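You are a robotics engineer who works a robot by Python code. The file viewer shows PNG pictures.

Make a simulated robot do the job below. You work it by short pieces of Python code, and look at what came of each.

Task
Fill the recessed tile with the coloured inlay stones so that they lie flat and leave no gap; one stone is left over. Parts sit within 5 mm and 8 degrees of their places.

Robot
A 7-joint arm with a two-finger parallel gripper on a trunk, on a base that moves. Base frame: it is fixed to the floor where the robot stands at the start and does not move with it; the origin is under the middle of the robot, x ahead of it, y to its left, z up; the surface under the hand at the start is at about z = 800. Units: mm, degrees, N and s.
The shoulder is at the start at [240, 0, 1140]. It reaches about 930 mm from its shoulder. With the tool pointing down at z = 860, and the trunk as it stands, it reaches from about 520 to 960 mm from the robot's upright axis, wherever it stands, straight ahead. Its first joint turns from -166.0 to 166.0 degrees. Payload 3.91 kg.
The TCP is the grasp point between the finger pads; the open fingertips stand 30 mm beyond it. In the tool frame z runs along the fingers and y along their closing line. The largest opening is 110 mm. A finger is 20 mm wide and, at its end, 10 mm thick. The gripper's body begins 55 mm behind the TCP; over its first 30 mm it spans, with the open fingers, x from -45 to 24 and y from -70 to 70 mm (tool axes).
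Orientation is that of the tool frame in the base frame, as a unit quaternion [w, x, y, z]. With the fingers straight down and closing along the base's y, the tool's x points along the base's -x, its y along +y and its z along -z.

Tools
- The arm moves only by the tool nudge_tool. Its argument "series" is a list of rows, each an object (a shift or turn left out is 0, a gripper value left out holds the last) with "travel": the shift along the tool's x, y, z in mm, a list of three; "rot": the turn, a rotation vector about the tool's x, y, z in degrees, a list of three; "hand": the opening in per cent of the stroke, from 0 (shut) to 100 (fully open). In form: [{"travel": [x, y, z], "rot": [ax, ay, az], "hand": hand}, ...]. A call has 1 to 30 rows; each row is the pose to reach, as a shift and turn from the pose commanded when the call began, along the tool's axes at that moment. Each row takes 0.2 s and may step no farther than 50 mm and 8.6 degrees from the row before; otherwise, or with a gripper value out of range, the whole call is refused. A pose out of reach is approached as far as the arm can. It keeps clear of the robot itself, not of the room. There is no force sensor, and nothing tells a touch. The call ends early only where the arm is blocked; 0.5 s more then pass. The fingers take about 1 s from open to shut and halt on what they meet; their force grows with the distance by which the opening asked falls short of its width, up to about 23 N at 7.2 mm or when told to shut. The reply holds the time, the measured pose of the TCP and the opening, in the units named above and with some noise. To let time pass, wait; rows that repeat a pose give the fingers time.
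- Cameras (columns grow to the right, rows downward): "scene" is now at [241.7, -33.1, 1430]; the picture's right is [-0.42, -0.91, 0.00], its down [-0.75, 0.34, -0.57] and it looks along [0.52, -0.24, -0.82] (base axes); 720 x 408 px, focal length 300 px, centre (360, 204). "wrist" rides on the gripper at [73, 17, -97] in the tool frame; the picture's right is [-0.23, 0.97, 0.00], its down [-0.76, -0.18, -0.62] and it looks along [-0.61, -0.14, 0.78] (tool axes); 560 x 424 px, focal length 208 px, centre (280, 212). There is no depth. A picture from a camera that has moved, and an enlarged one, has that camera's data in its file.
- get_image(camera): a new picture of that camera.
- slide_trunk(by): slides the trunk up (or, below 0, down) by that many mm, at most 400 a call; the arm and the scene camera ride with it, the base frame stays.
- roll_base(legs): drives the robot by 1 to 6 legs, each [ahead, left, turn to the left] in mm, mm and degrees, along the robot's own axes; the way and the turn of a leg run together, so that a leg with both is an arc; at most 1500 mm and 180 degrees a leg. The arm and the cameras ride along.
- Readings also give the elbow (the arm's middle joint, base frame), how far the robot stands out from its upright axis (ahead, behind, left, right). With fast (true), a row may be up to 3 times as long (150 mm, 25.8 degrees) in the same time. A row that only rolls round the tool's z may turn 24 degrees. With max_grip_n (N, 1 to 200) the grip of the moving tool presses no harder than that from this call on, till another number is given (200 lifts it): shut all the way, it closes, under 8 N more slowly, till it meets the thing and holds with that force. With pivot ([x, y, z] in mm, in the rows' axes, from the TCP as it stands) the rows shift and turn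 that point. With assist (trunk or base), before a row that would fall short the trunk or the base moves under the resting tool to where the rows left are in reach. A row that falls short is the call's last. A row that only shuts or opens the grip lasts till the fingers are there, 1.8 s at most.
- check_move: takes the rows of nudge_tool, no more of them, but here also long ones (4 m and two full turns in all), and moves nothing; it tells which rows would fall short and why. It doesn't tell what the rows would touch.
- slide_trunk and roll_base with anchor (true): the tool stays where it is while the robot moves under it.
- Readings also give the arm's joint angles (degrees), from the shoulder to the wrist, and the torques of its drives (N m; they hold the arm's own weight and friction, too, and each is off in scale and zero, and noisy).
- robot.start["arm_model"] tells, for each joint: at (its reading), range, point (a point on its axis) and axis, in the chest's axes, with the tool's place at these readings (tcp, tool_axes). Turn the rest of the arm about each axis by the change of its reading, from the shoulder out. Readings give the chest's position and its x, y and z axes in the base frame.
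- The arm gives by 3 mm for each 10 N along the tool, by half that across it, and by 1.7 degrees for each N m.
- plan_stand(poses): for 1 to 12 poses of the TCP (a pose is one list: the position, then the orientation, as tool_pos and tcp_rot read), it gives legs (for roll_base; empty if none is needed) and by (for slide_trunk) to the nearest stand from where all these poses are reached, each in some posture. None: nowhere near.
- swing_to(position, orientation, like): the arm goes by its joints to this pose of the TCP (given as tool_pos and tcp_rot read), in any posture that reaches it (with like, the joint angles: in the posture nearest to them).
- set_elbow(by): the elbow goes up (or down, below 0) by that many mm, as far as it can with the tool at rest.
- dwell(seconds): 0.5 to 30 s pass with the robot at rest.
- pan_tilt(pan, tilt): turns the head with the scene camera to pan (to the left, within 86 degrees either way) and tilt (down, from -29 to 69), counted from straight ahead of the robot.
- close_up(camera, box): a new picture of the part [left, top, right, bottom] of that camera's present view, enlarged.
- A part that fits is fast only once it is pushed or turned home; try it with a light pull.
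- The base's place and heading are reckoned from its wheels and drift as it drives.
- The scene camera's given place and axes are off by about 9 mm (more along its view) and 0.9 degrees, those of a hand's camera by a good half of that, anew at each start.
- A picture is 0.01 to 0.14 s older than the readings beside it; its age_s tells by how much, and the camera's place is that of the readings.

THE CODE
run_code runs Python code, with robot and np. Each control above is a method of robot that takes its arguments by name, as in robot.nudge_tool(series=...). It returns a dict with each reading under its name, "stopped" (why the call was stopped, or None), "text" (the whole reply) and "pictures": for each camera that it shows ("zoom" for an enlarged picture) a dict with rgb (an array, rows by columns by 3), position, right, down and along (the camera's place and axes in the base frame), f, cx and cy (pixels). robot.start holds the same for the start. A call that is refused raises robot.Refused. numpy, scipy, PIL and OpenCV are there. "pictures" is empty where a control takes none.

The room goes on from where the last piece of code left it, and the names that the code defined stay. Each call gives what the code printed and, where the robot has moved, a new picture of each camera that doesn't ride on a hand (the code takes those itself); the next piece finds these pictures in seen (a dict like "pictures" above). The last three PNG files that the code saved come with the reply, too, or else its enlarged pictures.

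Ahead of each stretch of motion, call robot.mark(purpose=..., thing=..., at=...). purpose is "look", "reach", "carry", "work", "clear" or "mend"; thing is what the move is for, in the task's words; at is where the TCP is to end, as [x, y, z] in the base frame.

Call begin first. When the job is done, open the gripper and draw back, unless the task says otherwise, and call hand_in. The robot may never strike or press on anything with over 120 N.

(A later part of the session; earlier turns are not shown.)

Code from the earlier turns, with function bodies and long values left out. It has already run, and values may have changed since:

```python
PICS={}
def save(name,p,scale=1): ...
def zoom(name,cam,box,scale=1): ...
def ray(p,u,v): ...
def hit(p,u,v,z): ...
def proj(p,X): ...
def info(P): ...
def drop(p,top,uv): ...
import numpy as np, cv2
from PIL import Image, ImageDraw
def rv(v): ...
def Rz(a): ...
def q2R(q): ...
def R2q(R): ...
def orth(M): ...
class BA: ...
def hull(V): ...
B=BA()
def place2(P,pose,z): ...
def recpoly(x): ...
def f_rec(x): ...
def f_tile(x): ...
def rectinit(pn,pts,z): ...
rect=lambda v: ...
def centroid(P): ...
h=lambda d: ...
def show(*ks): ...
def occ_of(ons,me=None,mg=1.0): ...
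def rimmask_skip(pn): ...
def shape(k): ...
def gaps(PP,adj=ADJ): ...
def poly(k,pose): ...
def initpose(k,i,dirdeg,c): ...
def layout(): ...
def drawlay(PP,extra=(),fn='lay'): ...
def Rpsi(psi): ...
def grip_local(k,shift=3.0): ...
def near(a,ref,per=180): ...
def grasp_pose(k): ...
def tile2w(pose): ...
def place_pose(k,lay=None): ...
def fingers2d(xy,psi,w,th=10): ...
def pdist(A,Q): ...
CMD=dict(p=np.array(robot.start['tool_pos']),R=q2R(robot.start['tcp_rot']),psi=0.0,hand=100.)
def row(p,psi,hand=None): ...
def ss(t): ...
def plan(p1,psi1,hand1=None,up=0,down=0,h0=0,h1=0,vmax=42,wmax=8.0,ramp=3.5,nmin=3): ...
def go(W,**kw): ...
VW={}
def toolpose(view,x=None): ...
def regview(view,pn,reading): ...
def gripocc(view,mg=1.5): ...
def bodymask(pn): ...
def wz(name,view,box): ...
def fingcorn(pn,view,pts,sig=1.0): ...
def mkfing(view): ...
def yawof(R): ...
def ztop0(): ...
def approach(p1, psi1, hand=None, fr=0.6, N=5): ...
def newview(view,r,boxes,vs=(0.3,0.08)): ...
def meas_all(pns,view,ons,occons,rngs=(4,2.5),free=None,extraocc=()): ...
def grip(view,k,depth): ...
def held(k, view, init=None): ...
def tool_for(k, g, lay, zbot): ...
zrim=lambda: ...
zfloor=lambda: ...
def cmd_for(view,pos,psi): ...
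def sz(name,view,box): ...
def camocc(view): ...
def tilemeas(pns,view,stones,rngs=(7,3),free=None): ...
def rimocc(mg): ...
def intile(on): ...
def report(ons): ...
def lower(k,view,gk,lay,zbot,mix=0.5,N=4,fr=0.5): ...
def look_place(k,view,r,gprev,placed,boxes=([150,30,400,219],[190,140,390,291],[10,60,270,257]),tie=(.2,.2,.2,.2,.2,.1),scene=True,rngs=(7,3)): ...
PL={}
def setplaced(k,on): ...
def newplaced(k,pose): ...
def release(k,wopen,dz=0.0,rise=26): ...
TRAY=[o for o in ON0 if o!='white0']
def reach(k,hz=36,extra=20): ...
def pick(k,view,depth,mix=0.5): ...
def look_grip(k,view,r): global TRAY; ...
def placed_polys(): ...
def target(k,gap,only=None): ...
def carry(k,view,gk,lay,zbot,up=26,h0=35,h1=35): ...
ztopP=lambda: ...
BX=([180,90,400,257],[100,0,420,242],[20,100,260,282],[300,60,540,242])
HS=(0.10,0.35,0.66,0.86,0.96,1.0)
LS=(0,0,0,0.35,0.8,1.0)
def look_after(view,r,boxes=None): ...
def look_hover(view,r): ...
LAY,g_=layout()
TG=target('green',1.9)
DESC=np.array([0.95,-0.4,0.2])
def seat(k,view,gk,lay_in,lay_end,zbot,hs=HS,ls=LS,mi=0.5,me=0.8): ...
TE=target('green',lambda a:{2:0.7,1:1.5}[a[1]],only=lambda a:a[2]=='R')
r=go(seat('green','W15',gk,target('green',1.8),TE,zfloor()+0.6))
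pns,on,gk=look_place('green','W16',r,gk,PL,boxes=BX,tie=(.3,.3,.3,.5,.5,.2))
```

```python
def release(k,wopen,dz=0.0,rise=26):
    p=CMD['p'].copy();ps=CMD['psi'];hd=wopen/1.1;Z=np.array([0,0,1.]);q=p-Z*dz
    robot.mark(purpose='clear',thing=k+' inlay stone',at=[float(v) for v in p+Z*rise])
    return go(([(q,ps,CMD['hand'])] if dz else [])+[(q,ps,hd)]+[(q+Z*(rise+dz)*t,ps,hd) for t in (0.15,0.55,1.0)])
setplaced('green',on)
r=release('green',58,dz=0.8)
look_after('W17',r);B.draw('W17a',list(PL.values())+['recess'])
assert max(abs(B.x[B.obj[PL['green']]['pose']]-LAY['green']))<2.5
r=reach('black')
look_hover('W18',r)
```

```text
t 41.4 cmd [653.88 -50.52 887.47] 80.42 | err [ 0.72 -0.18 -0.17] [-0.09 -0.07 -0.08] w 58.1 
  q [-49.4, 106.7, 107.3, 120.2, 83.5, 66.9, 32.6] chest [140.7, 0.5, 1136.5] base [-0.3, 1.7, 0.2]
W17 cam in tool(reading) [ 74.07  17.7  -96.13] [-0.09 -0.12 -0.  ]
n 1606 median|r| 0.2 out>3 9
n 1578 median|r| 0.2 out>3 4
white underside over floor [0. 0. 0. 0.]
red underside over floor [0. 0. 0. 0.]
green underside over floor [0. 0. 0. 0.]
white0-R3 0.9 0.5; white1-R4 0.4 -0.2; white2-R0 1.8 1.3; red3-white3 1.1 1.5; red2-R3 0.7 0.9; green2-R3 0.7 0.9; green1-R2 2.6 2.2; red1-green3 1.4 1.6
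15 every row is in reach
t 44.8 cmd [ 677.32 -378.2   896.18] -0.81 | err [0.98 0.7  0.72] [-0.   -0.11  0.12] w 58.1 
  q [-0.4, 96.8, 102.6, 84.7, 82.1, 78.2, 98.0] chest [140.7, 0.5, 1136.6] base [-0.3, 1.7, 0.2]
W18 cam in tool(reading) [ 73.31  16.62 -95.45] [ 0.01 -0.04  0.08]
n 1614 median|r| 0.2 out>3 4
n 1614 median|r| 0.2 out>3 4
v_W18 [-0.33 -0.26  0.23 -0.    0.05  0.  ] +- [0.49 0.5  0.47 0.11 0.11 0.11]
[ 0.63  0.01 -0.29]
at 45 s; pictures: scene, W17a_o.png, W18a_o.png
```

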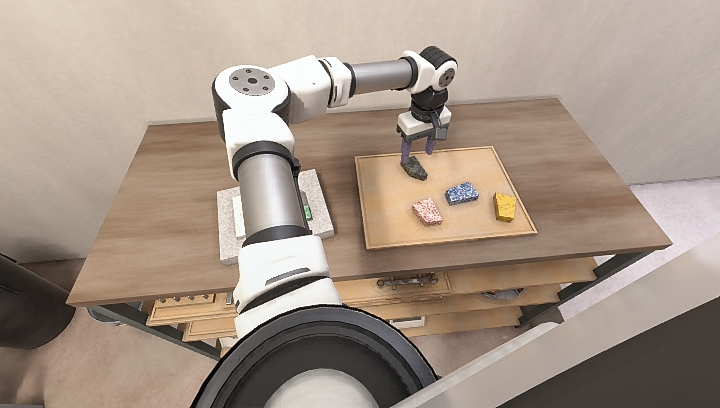

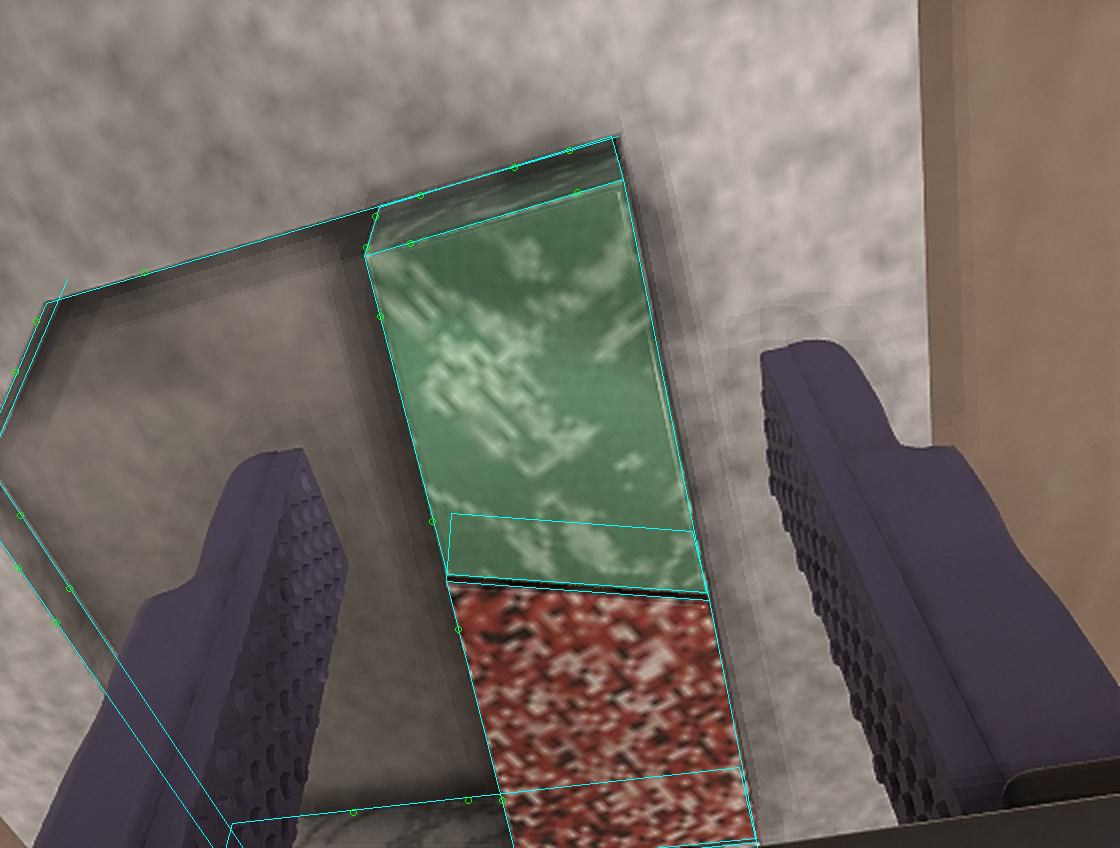

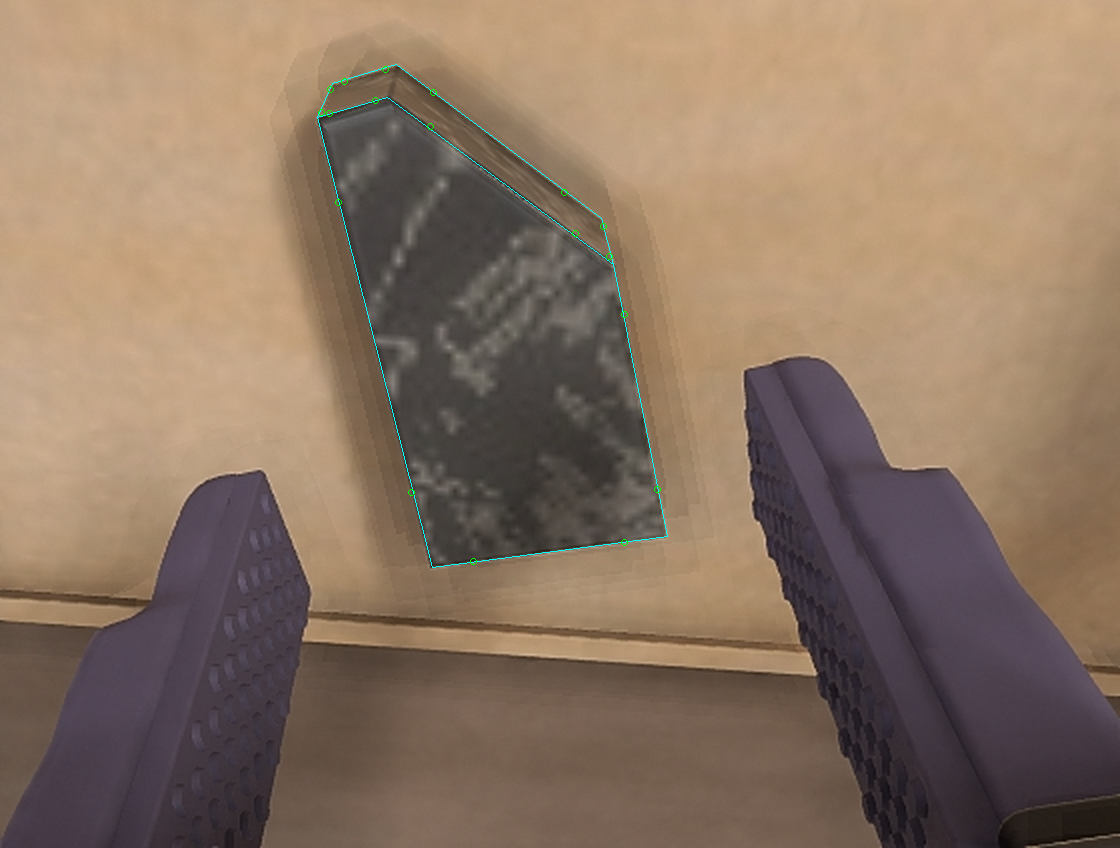

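```python
r=pick('black','W18',8.5)
pns,on,gk=look_grip('black','W19',r)
assert abs(r['width']-grasp_pose('black')[2]-1)<2.5 and B.x[gk][2]+30>5.5
LAY,g_=layout()
def gin(a): return {('black',4):2.8,('black',3):3.2}.get(a[:2],1.8)
TG=target('black',gin);print(g_,TG,{a:v for a,v in gaps({**placed_polys(),'black':poly('black',TG)}).items() if 'black' in a})
r=carry('black','W19',gk,TG,ztopP()+3.5)
pns,on,gk=look_place('black','W20',r,gk,PL,boxes=BX,tie=(.3,.3,.3,.5,.5,.2))
for pn in ['SW20','W20a','W20']: B.draw(pn,[on,'recess','tile']+list(PL.values()))
```

```text
shift [ -0.3    0.01 -45.  ] -0.010812123351513492
t 47.1 cmd [ 677.03 -378.19  851.18] -0.82 | err [ 1.37 -0.31 -0.28] [-0.   -0.11  0.14] w 38.3 
  q [0.5, 93.1, 105.6, 83.4, 85.1, 74.9, 97.9] chest [140.7, 0.5, 1136.6] base [-0.3, 1.7, 0.2]
expected width 38.7
W19 cam in tool(reading) [ 73.42  17.02 -94.45] [ 0.04 -0.12  0.08]
n 1646 median|r| 0.2 out>3 4
n 1640 median|r| 0.2 out>3 4
g_blackW19 [  2.43  -1.05 -21.21   0.36  -0.13   0.56] +- [1.81 1.8  0.56 0.61 0.46 1.81]
v_W19 [0. 0. 0. 0. 0. 0.] +- [0.8  0.8  0.8  0.12 0.12 0.12]
depth 8.787069434753601 tool-cmd [ 1.5  -0.41 -2.36]
[1.52 1.21] [147.59  71.84 -90.91] {('black', 0, 'green', 0): array([1.42, 1.32]), ('black', 2, 'R', 0): array([1.57, 1.51]), ('black', 3, 'R', 1): array([3.11, 2.79]), ('black', 4, 'R', 2): array([3.19, 2.72])}
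26 every row is in reach [707.65 -65.18 885.33] 171.589745975994
t 52.8 cmd [707.65 -65.18 885.33] 171.59 | err [ 2.05  1.18 -0.33] [ 0.    0.   -0.08] w 38.3 
  q [-42.2, 108.2, 110.8, 109.2, 78.3, 65.0, -52.6] chest [139.8, -0.5, 1135.5] base [-0.3, 1.7, 0.2]
W20 cam in tool(reading) [ 70.46  16.88 -96.3 ] [-0.01  0.13 -0.08]
n 1790 median|r| 0.21 out>3 4
n 1784 median|r| 0.21 out>3 6
v_W20 [ 0.59 -0.89  0.33  0.01 -0.05 -0.13] +- [0.45 0.44 0.29 0.08 0.09 0.07]
g_blackW20 [  2.37  -1.   -21.53   0.13  -0.35   0.58] +- [1.55 1.54 0.47 0.43 0.32 1.54]
tool-cmd [ 0.14  0.67 -0.61] tips over rim 26.543848047618553
white underside over floor [0. 0. 0. 0.]
red underside over floor [0. 0. 0. 0.]
green underside over floor [0. 0. 0. 0.]
black underside over floor [23.65 23.54 23.3  23.32 23.48]
white0-R3 0.8 0.4; white1-R4 0.4 -0.1; white2-R0 2.1 1.6; red3-white3 1.1 1.4; red2-R3 0.7 0.8; green2-R3 0.8 0.8; green1-R2 2.5 2.1; red1-green3 1.6 1.5; black0-green0 1.3 1.4; black2-R0 1.4 1.4; black3-R1 3.3 3.1; black4-R2 3.6 3.3
at 53 s; pictures: scene, SW20_o.png, W20a_o.png, W20_o.png
```

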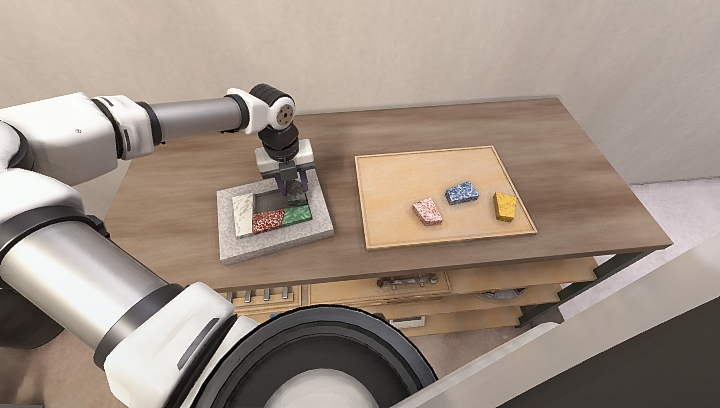

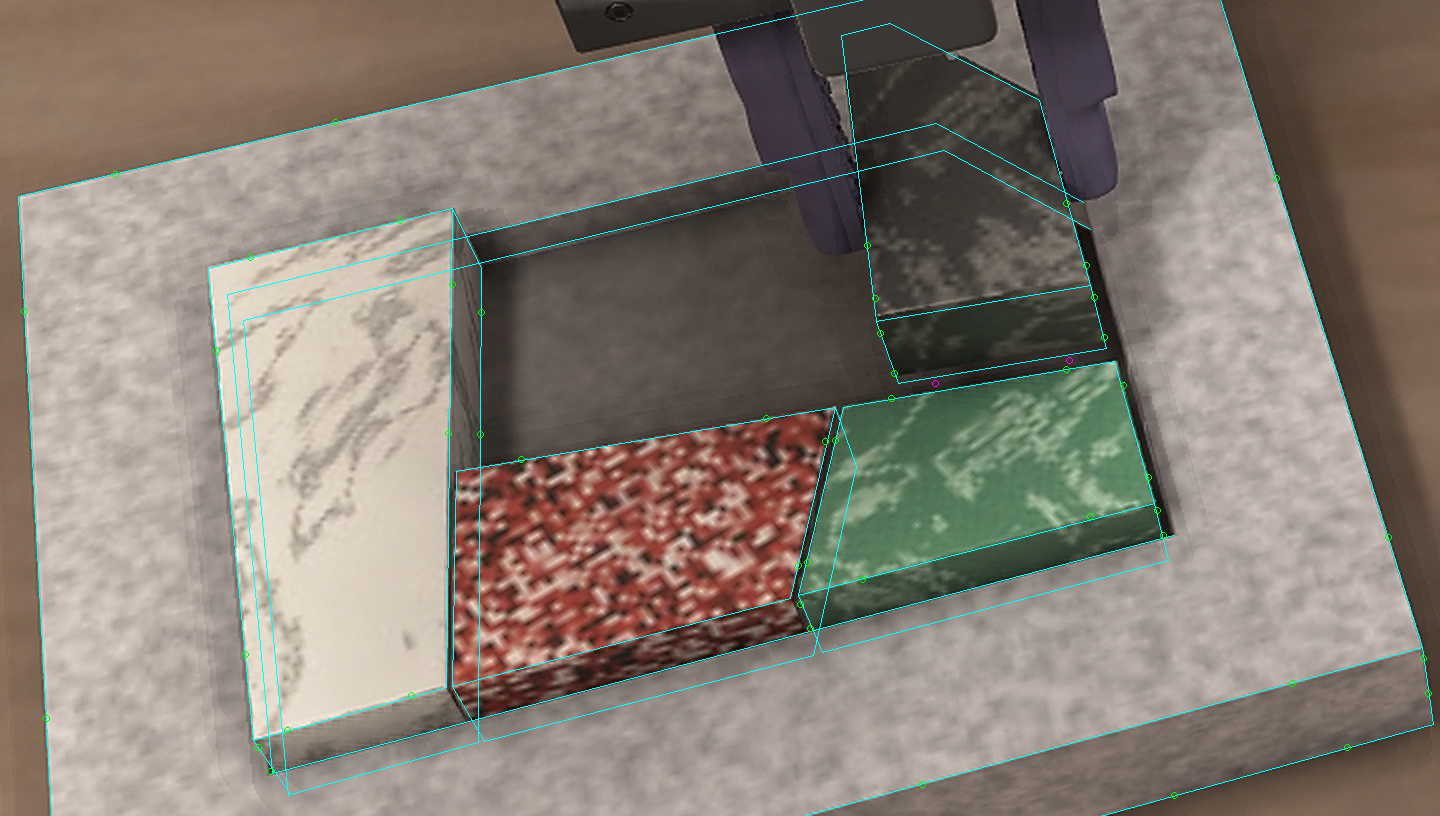

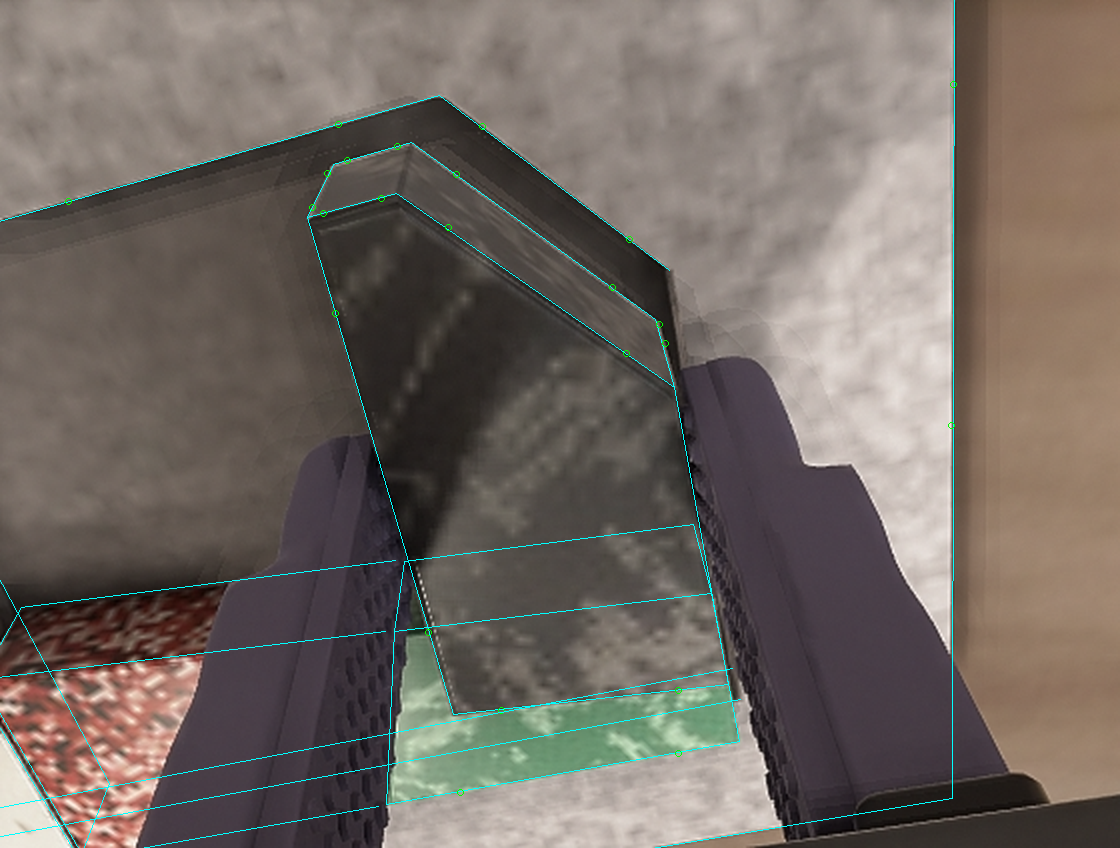

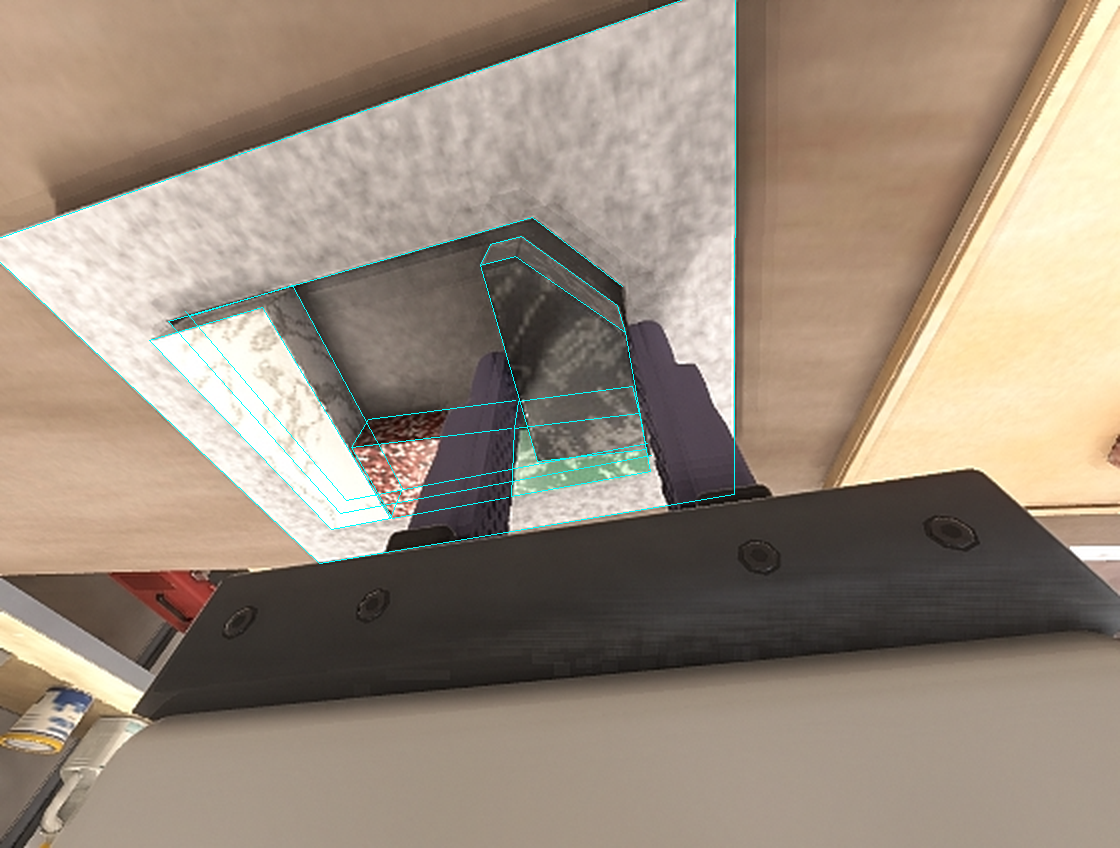

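```python
DESC=np.array([0.85,-0.15,0.3])
def seat2(k,view,gk,steps):
    # steps: (layout pose, underside height over the floor, share of the usual descent offset)
    Rt,tt=toolpose(view);off=tt-VW[view]['cmd']['p'];e=(yawof(Rt)-CMD['psi']+180)%360-180;W=[]
    for lay,hh,m in steps:
        p,s_=tool_for(k,B.x[gk],lay,zfloor()+hh);W.append((p-(off*(1-m)+DESC*m),near(s_-e*.5,CMD['psi'],360),CMD['hand']))
        print(W[-1][0]-CMD['p'],round(W[-1][1]-CMD['psi'],2))
    return W
TG=target('black',gin);TE=target('black',lambda a:{('black',4):0.5,('black',3):1.0,('black',2):1.2,('black',0):1.8}[a[:2]])
b=np.array([0,1.,0])
W=seat2('black','W20',gk,[(TG+.3*b,21.5,.2),(TG+.3*b,17,.4),(TG-.3*b,12,.6),(TG-.3*b,7,.7),(.6*TG+.4*TE,3.2,.8),(.15*TG+.85*TE,1.2,.8),(TE,0.5,.8)])
r=go(W)
pns,on,gk=look_place('black','W21',r,gk,PL,boxes=BX,tie=(.3,.3,.3,.5,.5,.2))
for pn in ['SW21','W21a']: B.draw(pn,[on,'recess','tile']+list(PL.values()))
```

```text
[ 0.13 -0.36 -2.17] 0.12
[-0.01 -0.19 -6.85] 0.12
[ -0.75   0.04 -12.03] 0.12
[ -0.82   0.12 -17.12] 0.12
[ -0.63  -0.8  -21.02] -0.01
[ -0.68  -1.9  -23.02] -0.16
[ -0.69  -2.26 -23.72] -0.21
t 54.4 cmd [706.95 -67.45 861.61] 171.38 | err [ 1.55  0.35 -0.11] [0.   0.   0.01] w 38.3 
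  q [-40.8, 106.3, 113.1, 108.5, 80.7, 63.5, -53.7] chest [139.7, -0.5, 1135.5] base [-0.3, 1.7, 0.2]
W21 cam in tool(reading) [ 72.56  17.64 -95.6 ] [ 0.03  0.13 -0.18]
n 1922 median|r| 0.22 out>3 13
n 1920 median|r| 0.22 out>3 6
v_W21 [-0.35  0.58  0.33 -0.    0.01 -0.12] +- [0.41 0.4  0.27 0.07 0.09 0.06]
g_blackW21 [  2.33  -0.98 -21.3   -0.12  -0.55   0.57] +- [1.38 1.37 0.48 0.5  0.39 1.38]
tool-cmd [ 0.53  0.25 -1.  ] tips over rim 2.5443569344989783
white underside over floor [0. 0. 0. 0.]
red underside over floor [0. 0. 0. 0.]
green underside over floor [0. 0. 0. 0.]
black underside over floor [-0.24 -0.17 -0.76 -0.78 -0.61]
white0-R3 0.8 0.3; white1-R4 0.5 -0.1; white2-R0 2.2 1.8; red3-white3 1.2 1.3; red2-R3 0.6 0.7; green2-R3 0.7 0.7; green1-R2 2.3 2.0; red1-green3 1.8 1.5; black0-green0 1.5 1.6; black2-R0 1.6 1.6; black3-R1 1.5 1.3; black4-R2 1.1 0.8
at 54 s; pictures: scene, SW21_o.png, W21a_o.png
```

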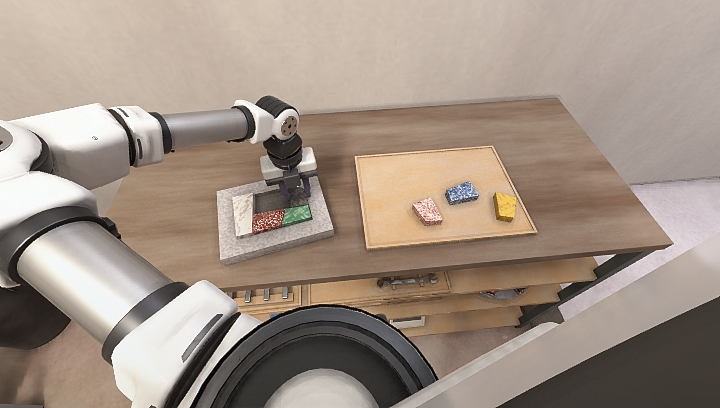

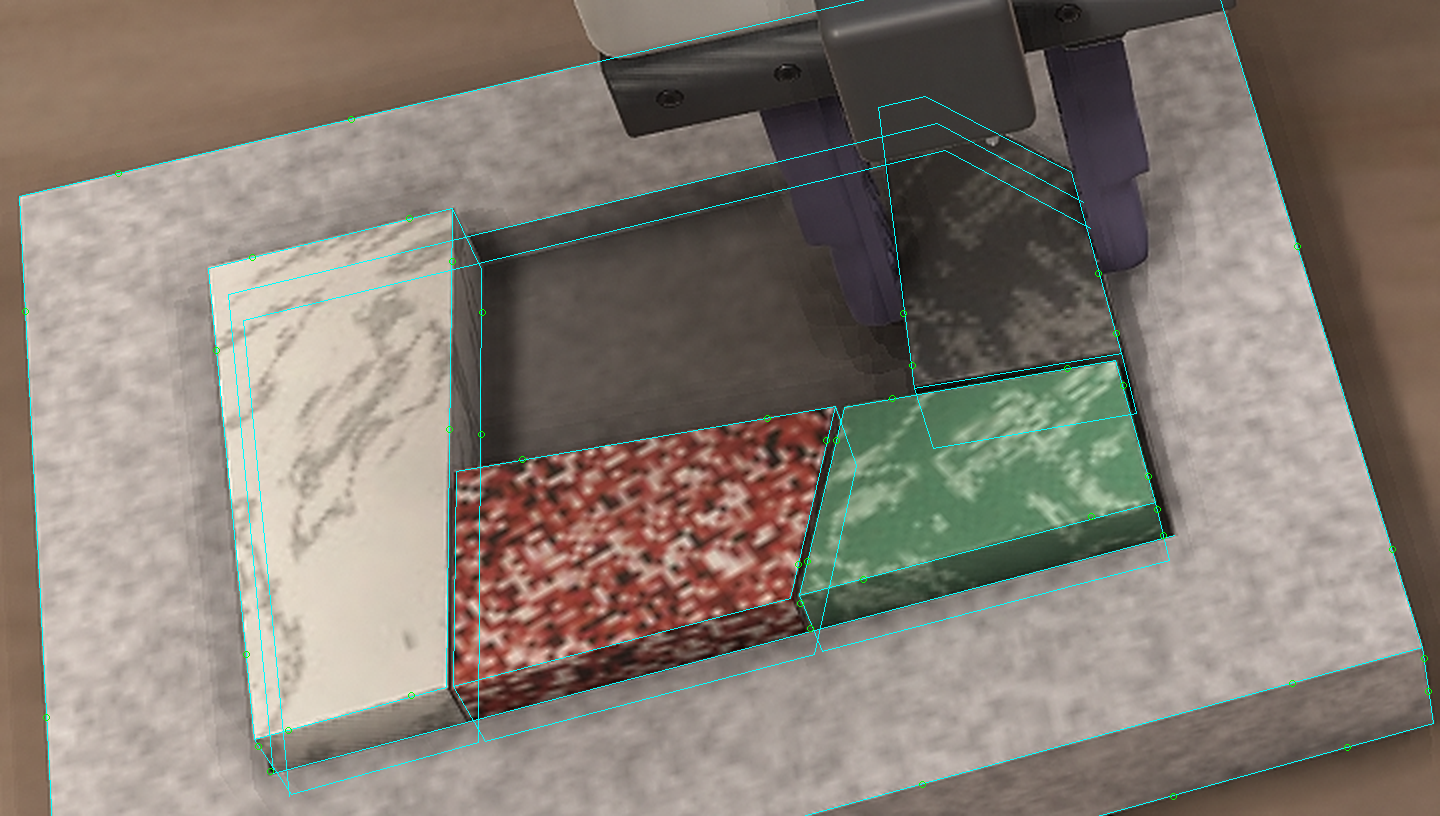

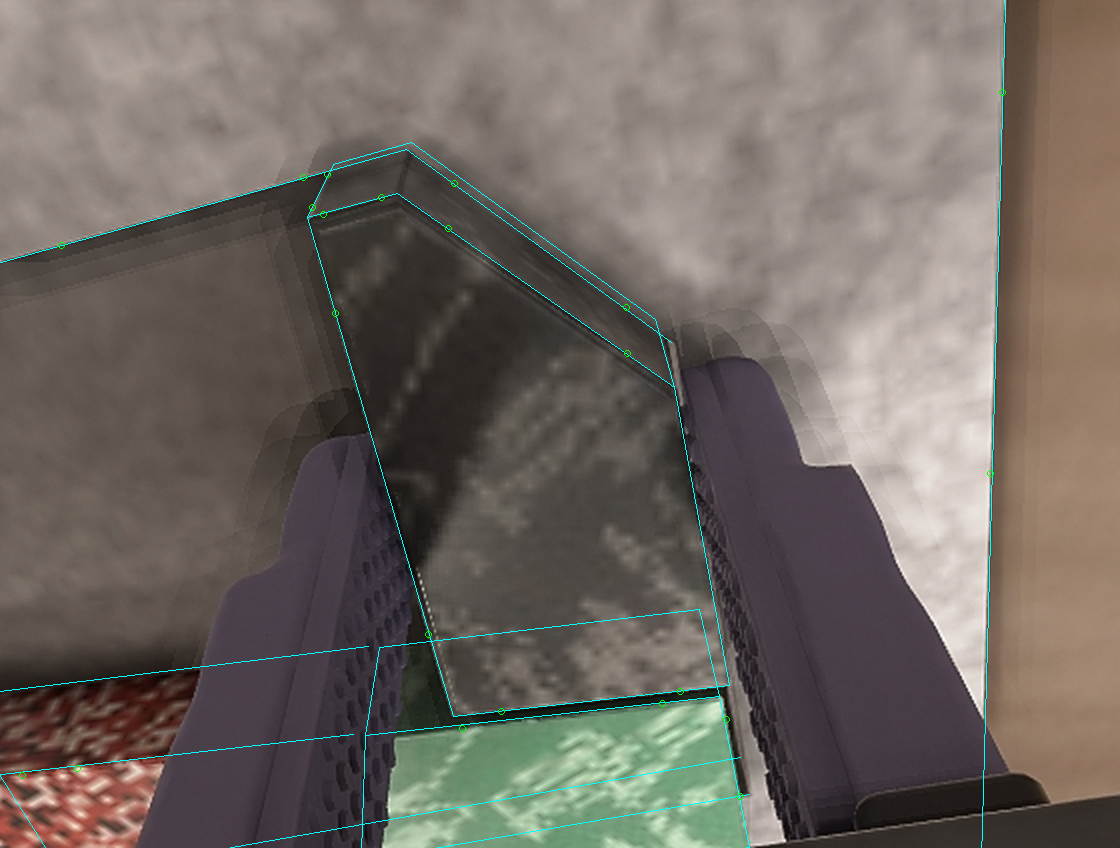

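```python
setplaced('black',on)
r=release('black',58)
look_after('W22',r);B.draw('W22c',list(PL.values())+['recess'])
assert max(abs(B.x[B.obj[PL['black']]['pose']]-LAY['black']))<2.5
r=reach('yellow')
look_hover('W23',r)
```

```text
t 56.1 cmd [706.95 -67.45 887.61] 171.38 | err [-0.65  0.55  0.99] [0.   0.   0.01] w 58.1 
  q [-42.0, 108.5, 110.4, 109.3, 78.0, 65.3, -52.9] chest [139.7, -0.5, 1135.5] base [-0.3, 1.7, 0.2]
W22 cam in tool(reading) [ 73.35  17.52 -97.5 ] [ 0.04  0.09 -0.16]
n 2114 median|r| 0.24 out>3 20
n 2072 median|r| 0.23 out>3 6
white underside over floor [0. 0. 0. 0.]
red underside over floor [0. 0. 0. 0.]
green underside over floor [0. 0. 0. 0.]
black underside over floor [0. 0. 0. 0. 0.]
white0-R3 0.8 0.3; white1-R4 0.5 -0.1; white2-R0 2.3 1.9; red3-white3 1.2 1.3; red2-R3 0.6 0.6; green2-R3 0.8 0.6; green1-R2 2.3 1.9; red1-green3 1.6 1.5; black0-green0 1.8 2.1; black2-R0 1.1 1.2; black3-R1 0.7 0.6; black4-R2 0.5 0.5
17 every row is in reach
t 59.9 cmd [ 473.36 -514.92  896.28] 228.49 | err [1.04 1.62 0.82] [-0.21 -0.09  0.18] w 85.9 
  q [24.2, 103.5, 109.5, 88.3, 75.2, 71.5, -156.3] chest [139.5, 0.5, 1133.3] base [-0.3, 1.7, 0.2]
W23 cam in tool(reading) [ 72.42  18.82 -95.25] [0.17 0.01 0.11]
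n 2106 median|r| 0.23 out>3 6
n 2096 median|r| 0.22 out>3 6
v_W23 [-0.09  0.6  -0.42  0.04 -0.   -0.01] +- [0.54 0.52 0.67 0.11 0.11 0.11]
[ 1.55  0.79 -1.01]
at 60 s; pictures: scene, W22c_o.png, W23a_o.png
```

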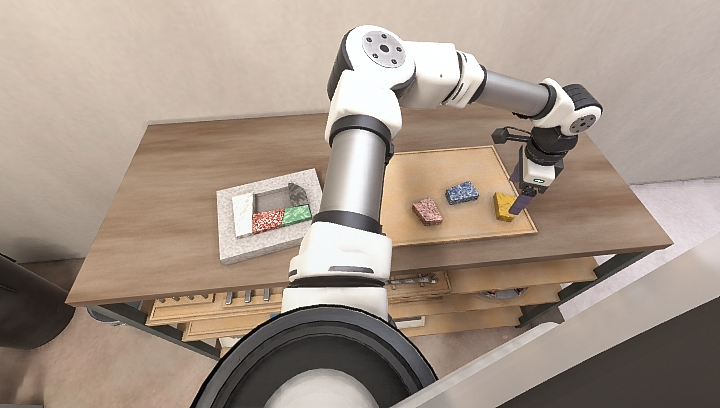

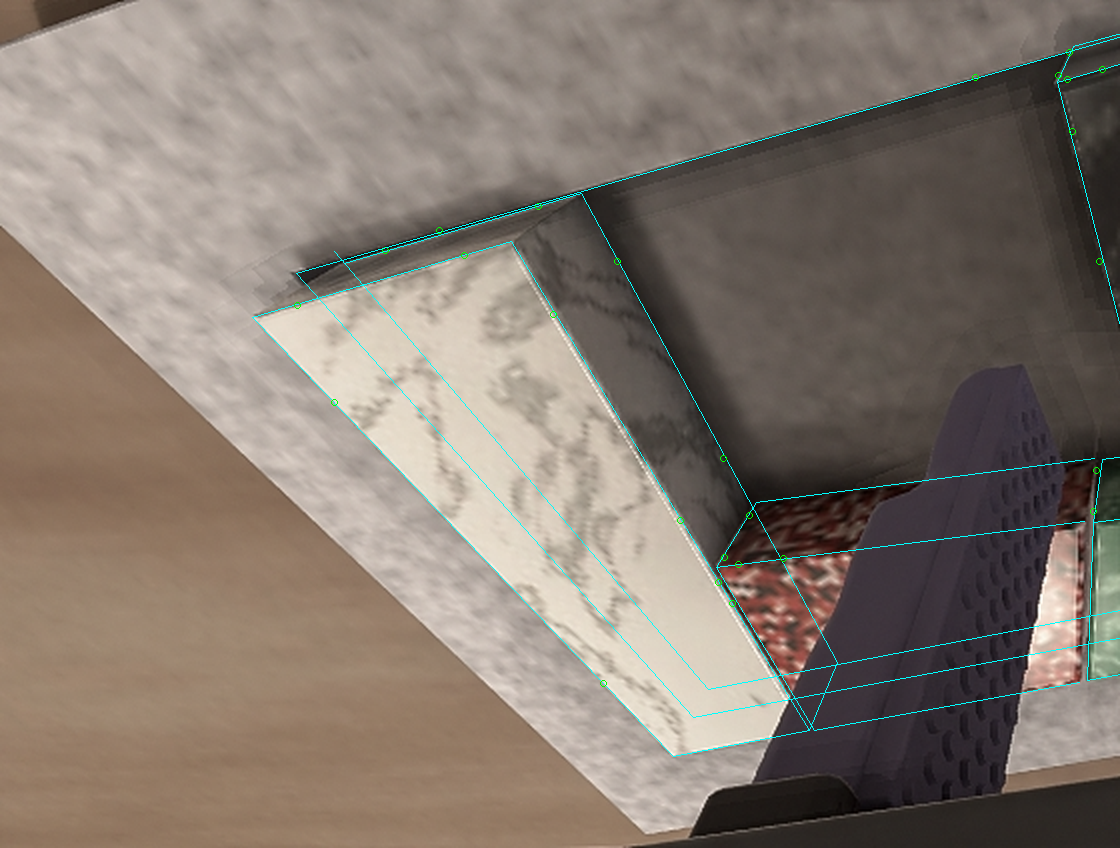

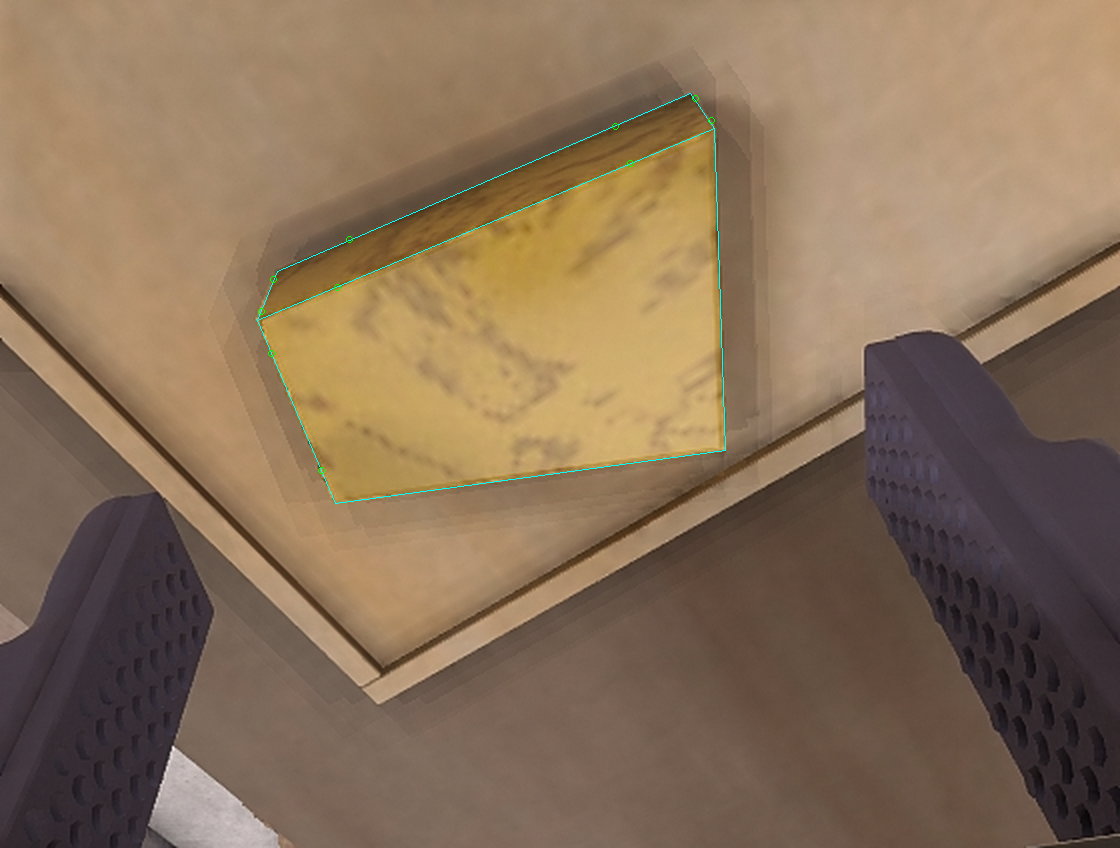

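```python
grip_local.__defaults__=(5.5,)
r=pick('yellow','W23',5.7)
pns,on,gk=look_grip('yellow','W24',r);B.draw('W24a',[on,'fingW24'])
print(r['width'],grasp_pose('yellow'))
```

```text
shift [ -2.4   -2.46 -41.81] -0.033603450717379246
t 62.5 cmd [ 470.96 -517.37  854.47] 228.46 | err [ 1.04 -0.23 -0.07] [-0.16 -0.2   0.21] w 66.0 
  q [25.9, 100.1, 112.3, 87.1, 78.1, 68.5, -157.2] chest [139.5, 0.5, 1133.3] base [-0.3, 1.7, 0.2]
expected width 66.5
W24 cam in tool(reading) [ 73.62  16.13 -95.52] [ 0.19 -0.    0.22]
n 2128 median|r| 0.23 out>3 6
n 2124 median|r| 0.23 out>3 6
g_yellowW24 [ -5.82   2.75 -25.14  -0.8    0.22 131.43] +- [1.93 1.93 0.65 1.03 0.51 1.86]
v_W24 [ 0.  0.  0. -0. -0. -0.] +- [0.8  0.8  0.8  0.12 0.12 0.12]
depth 4.858288570310371 tool-cmd [ 0.27  1.07 -1.17]
66.0 (array([ 471.89, -516.96]), np.float64(228.52785927313795), np.float64(65.56505003438289))
at 63 s; pictures: scene, W24a_o.png
```

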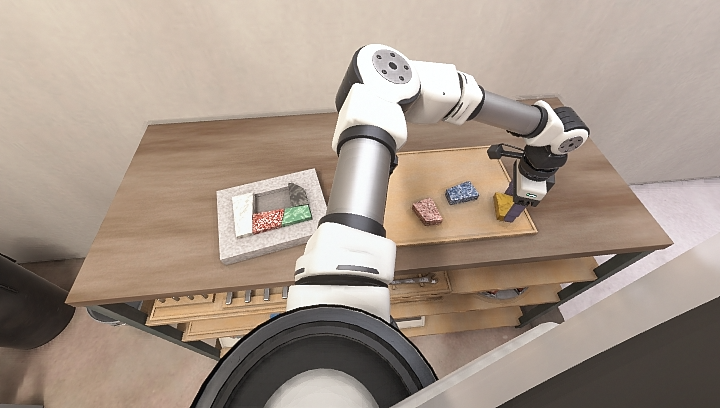

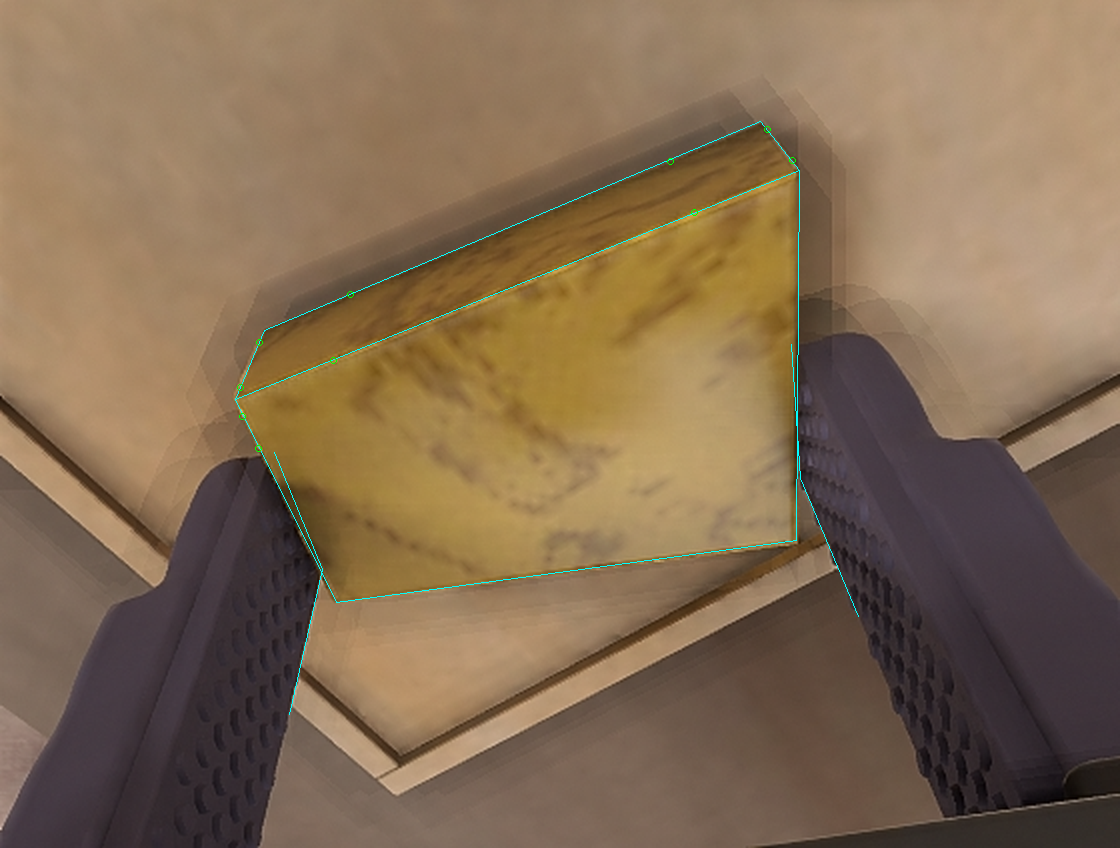

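```python
def giny(a): return 3.0 if a[2]=='white' else 1.7
LAY,g_=layout();TG=target('yellow',giny);print(TG,{a:v for a,v in gaps({**placed_polys(),'yellow':poly('yellow',TG)}).items() if 'yellow' in a})
pos,psi=tool_for('yellow',B.x[gk],TG,zfloor()+6)
robot.mark(purpose='carry',thing='yellow inlay stone',at=[float(v) for v in pos])
Z=np.array([0,0,1.]);r=go([(CMD['p']+Z*d,CMD['psi'],0.) for d in (4,15,26)])
g0=gk;pns=newview('W25',r,[[180,90,400,257]],vs=(.8,.12));on,gk=held('yellow','W25',B.x[g0]);B.draw('W25a',[on])
a,b_=PICS['W24a']['rgb'],PICS['W25a']['rgb']
Image.fromarray(np.abs(a.astype(int)-b_).clip(0,63).astype(np.uint8)*4).resize((1120,848)).save('diff.png')
```

```text
[ 67.53  78.7  -51.03] {('yellow', 1, 'white', 3): array([2.98, 3.  ]), ('yellow', 0, 'red', 0): array([1.62, 1.93]), ('yellow', 2, 'R', 0): array([2.01, 1.54])}
t 63.5 cmd [ 470.96 -517.37  880.47] 228.46 | err [0.44 0.67 1.33] [-0.31 -0.14  0.21] w 66.0 
  q [25.2, 102.3, 110.5, 87.8, 76.3, 70.3, -156.9] chest [139.5, 0.5, 1133.3] base [-0.3, 1.7, 0.2]
W25 cam in tool(reading) [ 72.28  17.71 -95.18] [0.15 0.04 0.21]
at 64 s; pictures: scene, W25a_o.png, diff.png
```

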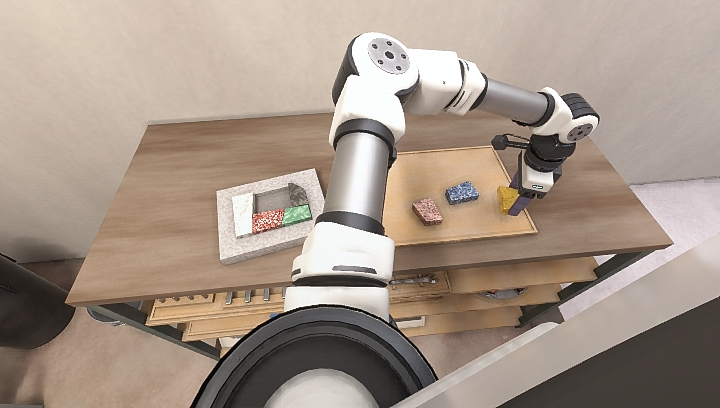

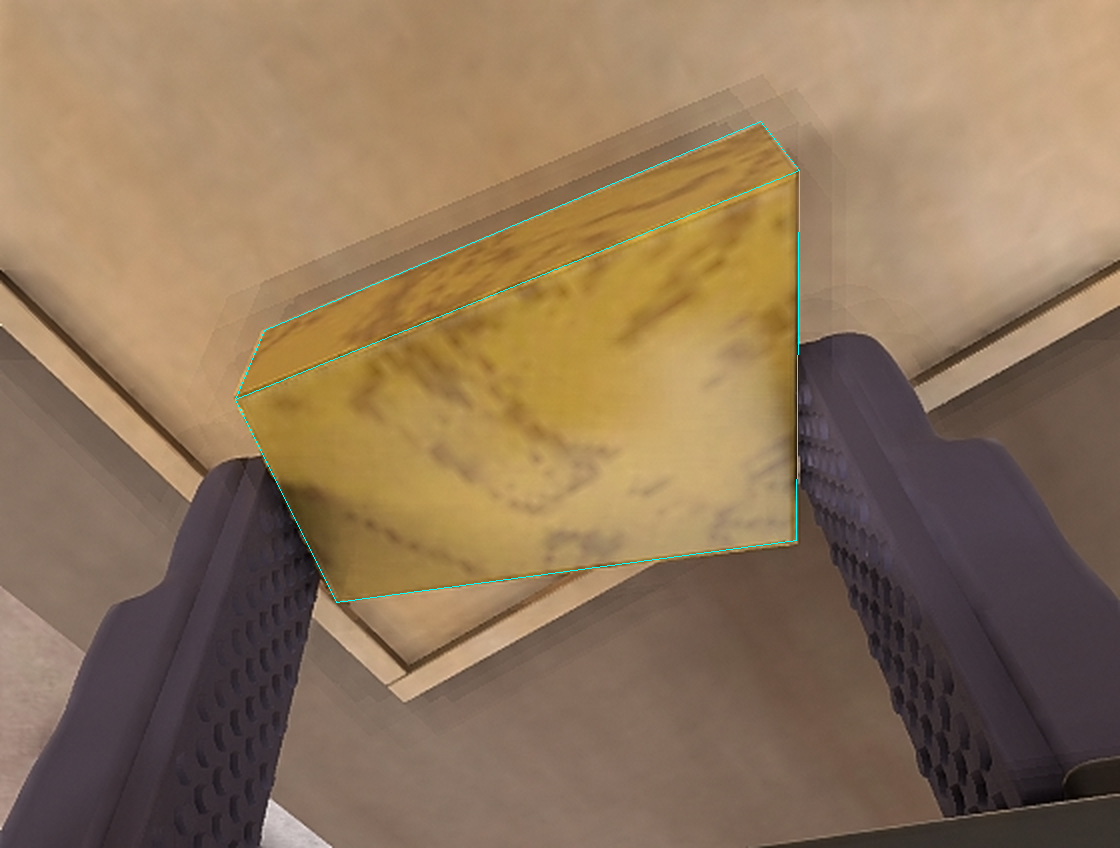

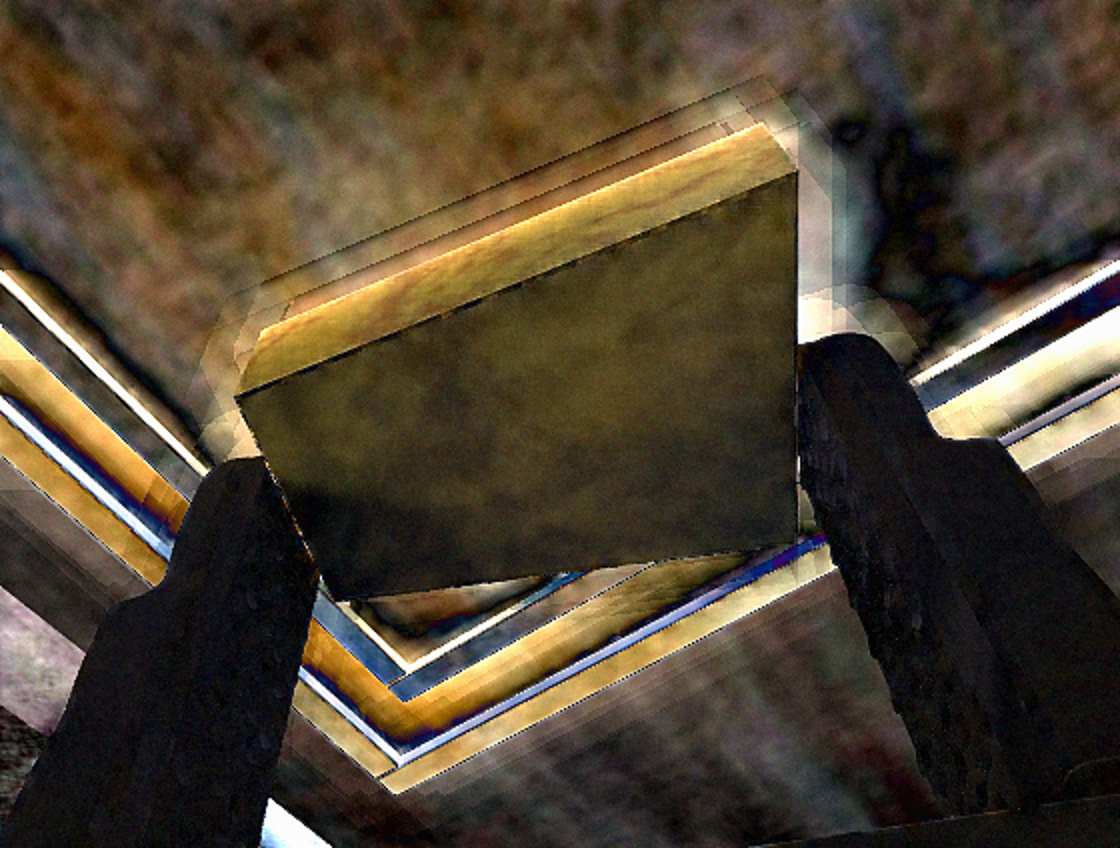

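```python
r=carry('yellow','W24',g0,TG,ztopP()+3.5,up=4,h0=45,h1=35)
pns,on,gk=look_place('yellow','W26',r,g0,PL,boxes=BX,tie=(.3,.3,.3,.5,.5,.2))
for pn in ['SW26','W26a','W26b']: B.draw(pn,[on,'recess','tile']+list(PL.values()))
```

```text
23 every row is in reach [725.16  20.13 889.88] 80.62851840963071
t 68.4 cmd [725.16  20.13 889.88] 80.63 | err [1.14 0.17 0.12] [ 0.32 -0.03  0.13] w 66.0 
  q [-53.6, 100.0, 103.6, 106.4, 84.2, 74.6, 48.5] chest [139.6, 0.5, 1133.3] base [-0.3, 1.7, 0.2]
W26 cam in tool(reading) [ 73.12  18.05 -94.71] [ 0.01 -0.07  0.03]
n 2278 median|r| 0.24 out>3 18
n 2280 median|r| 0.22 out>3 8
v_W26 [ 0.44 -0.63  0.85  0.01  0.04  0.01] +- [0.35 0.38 0.25 0.08 0.08 0.07]
g_yellowW26 [ -5.93   2.67 -24.69  -0.33   0.24 131.45] +- [1.62 1.62 0.46 0.56 0.36 1.57]
tool-cmd [ 0.53 -0.12 -0.9 ] tips over rim 30.88353315771724
white underside over floor [0. 0. 0. 0.]
red underside over floor [0. 0. 0. 0.]
green underside over floor [0. 0. 0. 0.]
black underside over floor [0. 0. 0. 0. 0.]
yellow underside over floor [24.18 24.34 24.61 24.52]
white0-R3 0.8 0.3; white1-R4 0.5 -0.1; white2-R0 2.3 1.8; red3-white3 1.0 1.1; yellow1-white3 2.9 3.0; red2-R3 0.6 0.5; green2-R3 0.8 0.6; green1-R2 2.3 1.9; red1-green3 1.7 1.5; yellow0-red0 2.2 2.3; black0-green0 1.9 2.2; yellow2-R0 1.7 1.2; black2-R0 1.1 1.2; black3-R1 0.8 0.7; black4-R2 0.6 0.5
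at 68 s; pictures: scene, SW26_o.png, W26a_o.png, W26b_o.png
```

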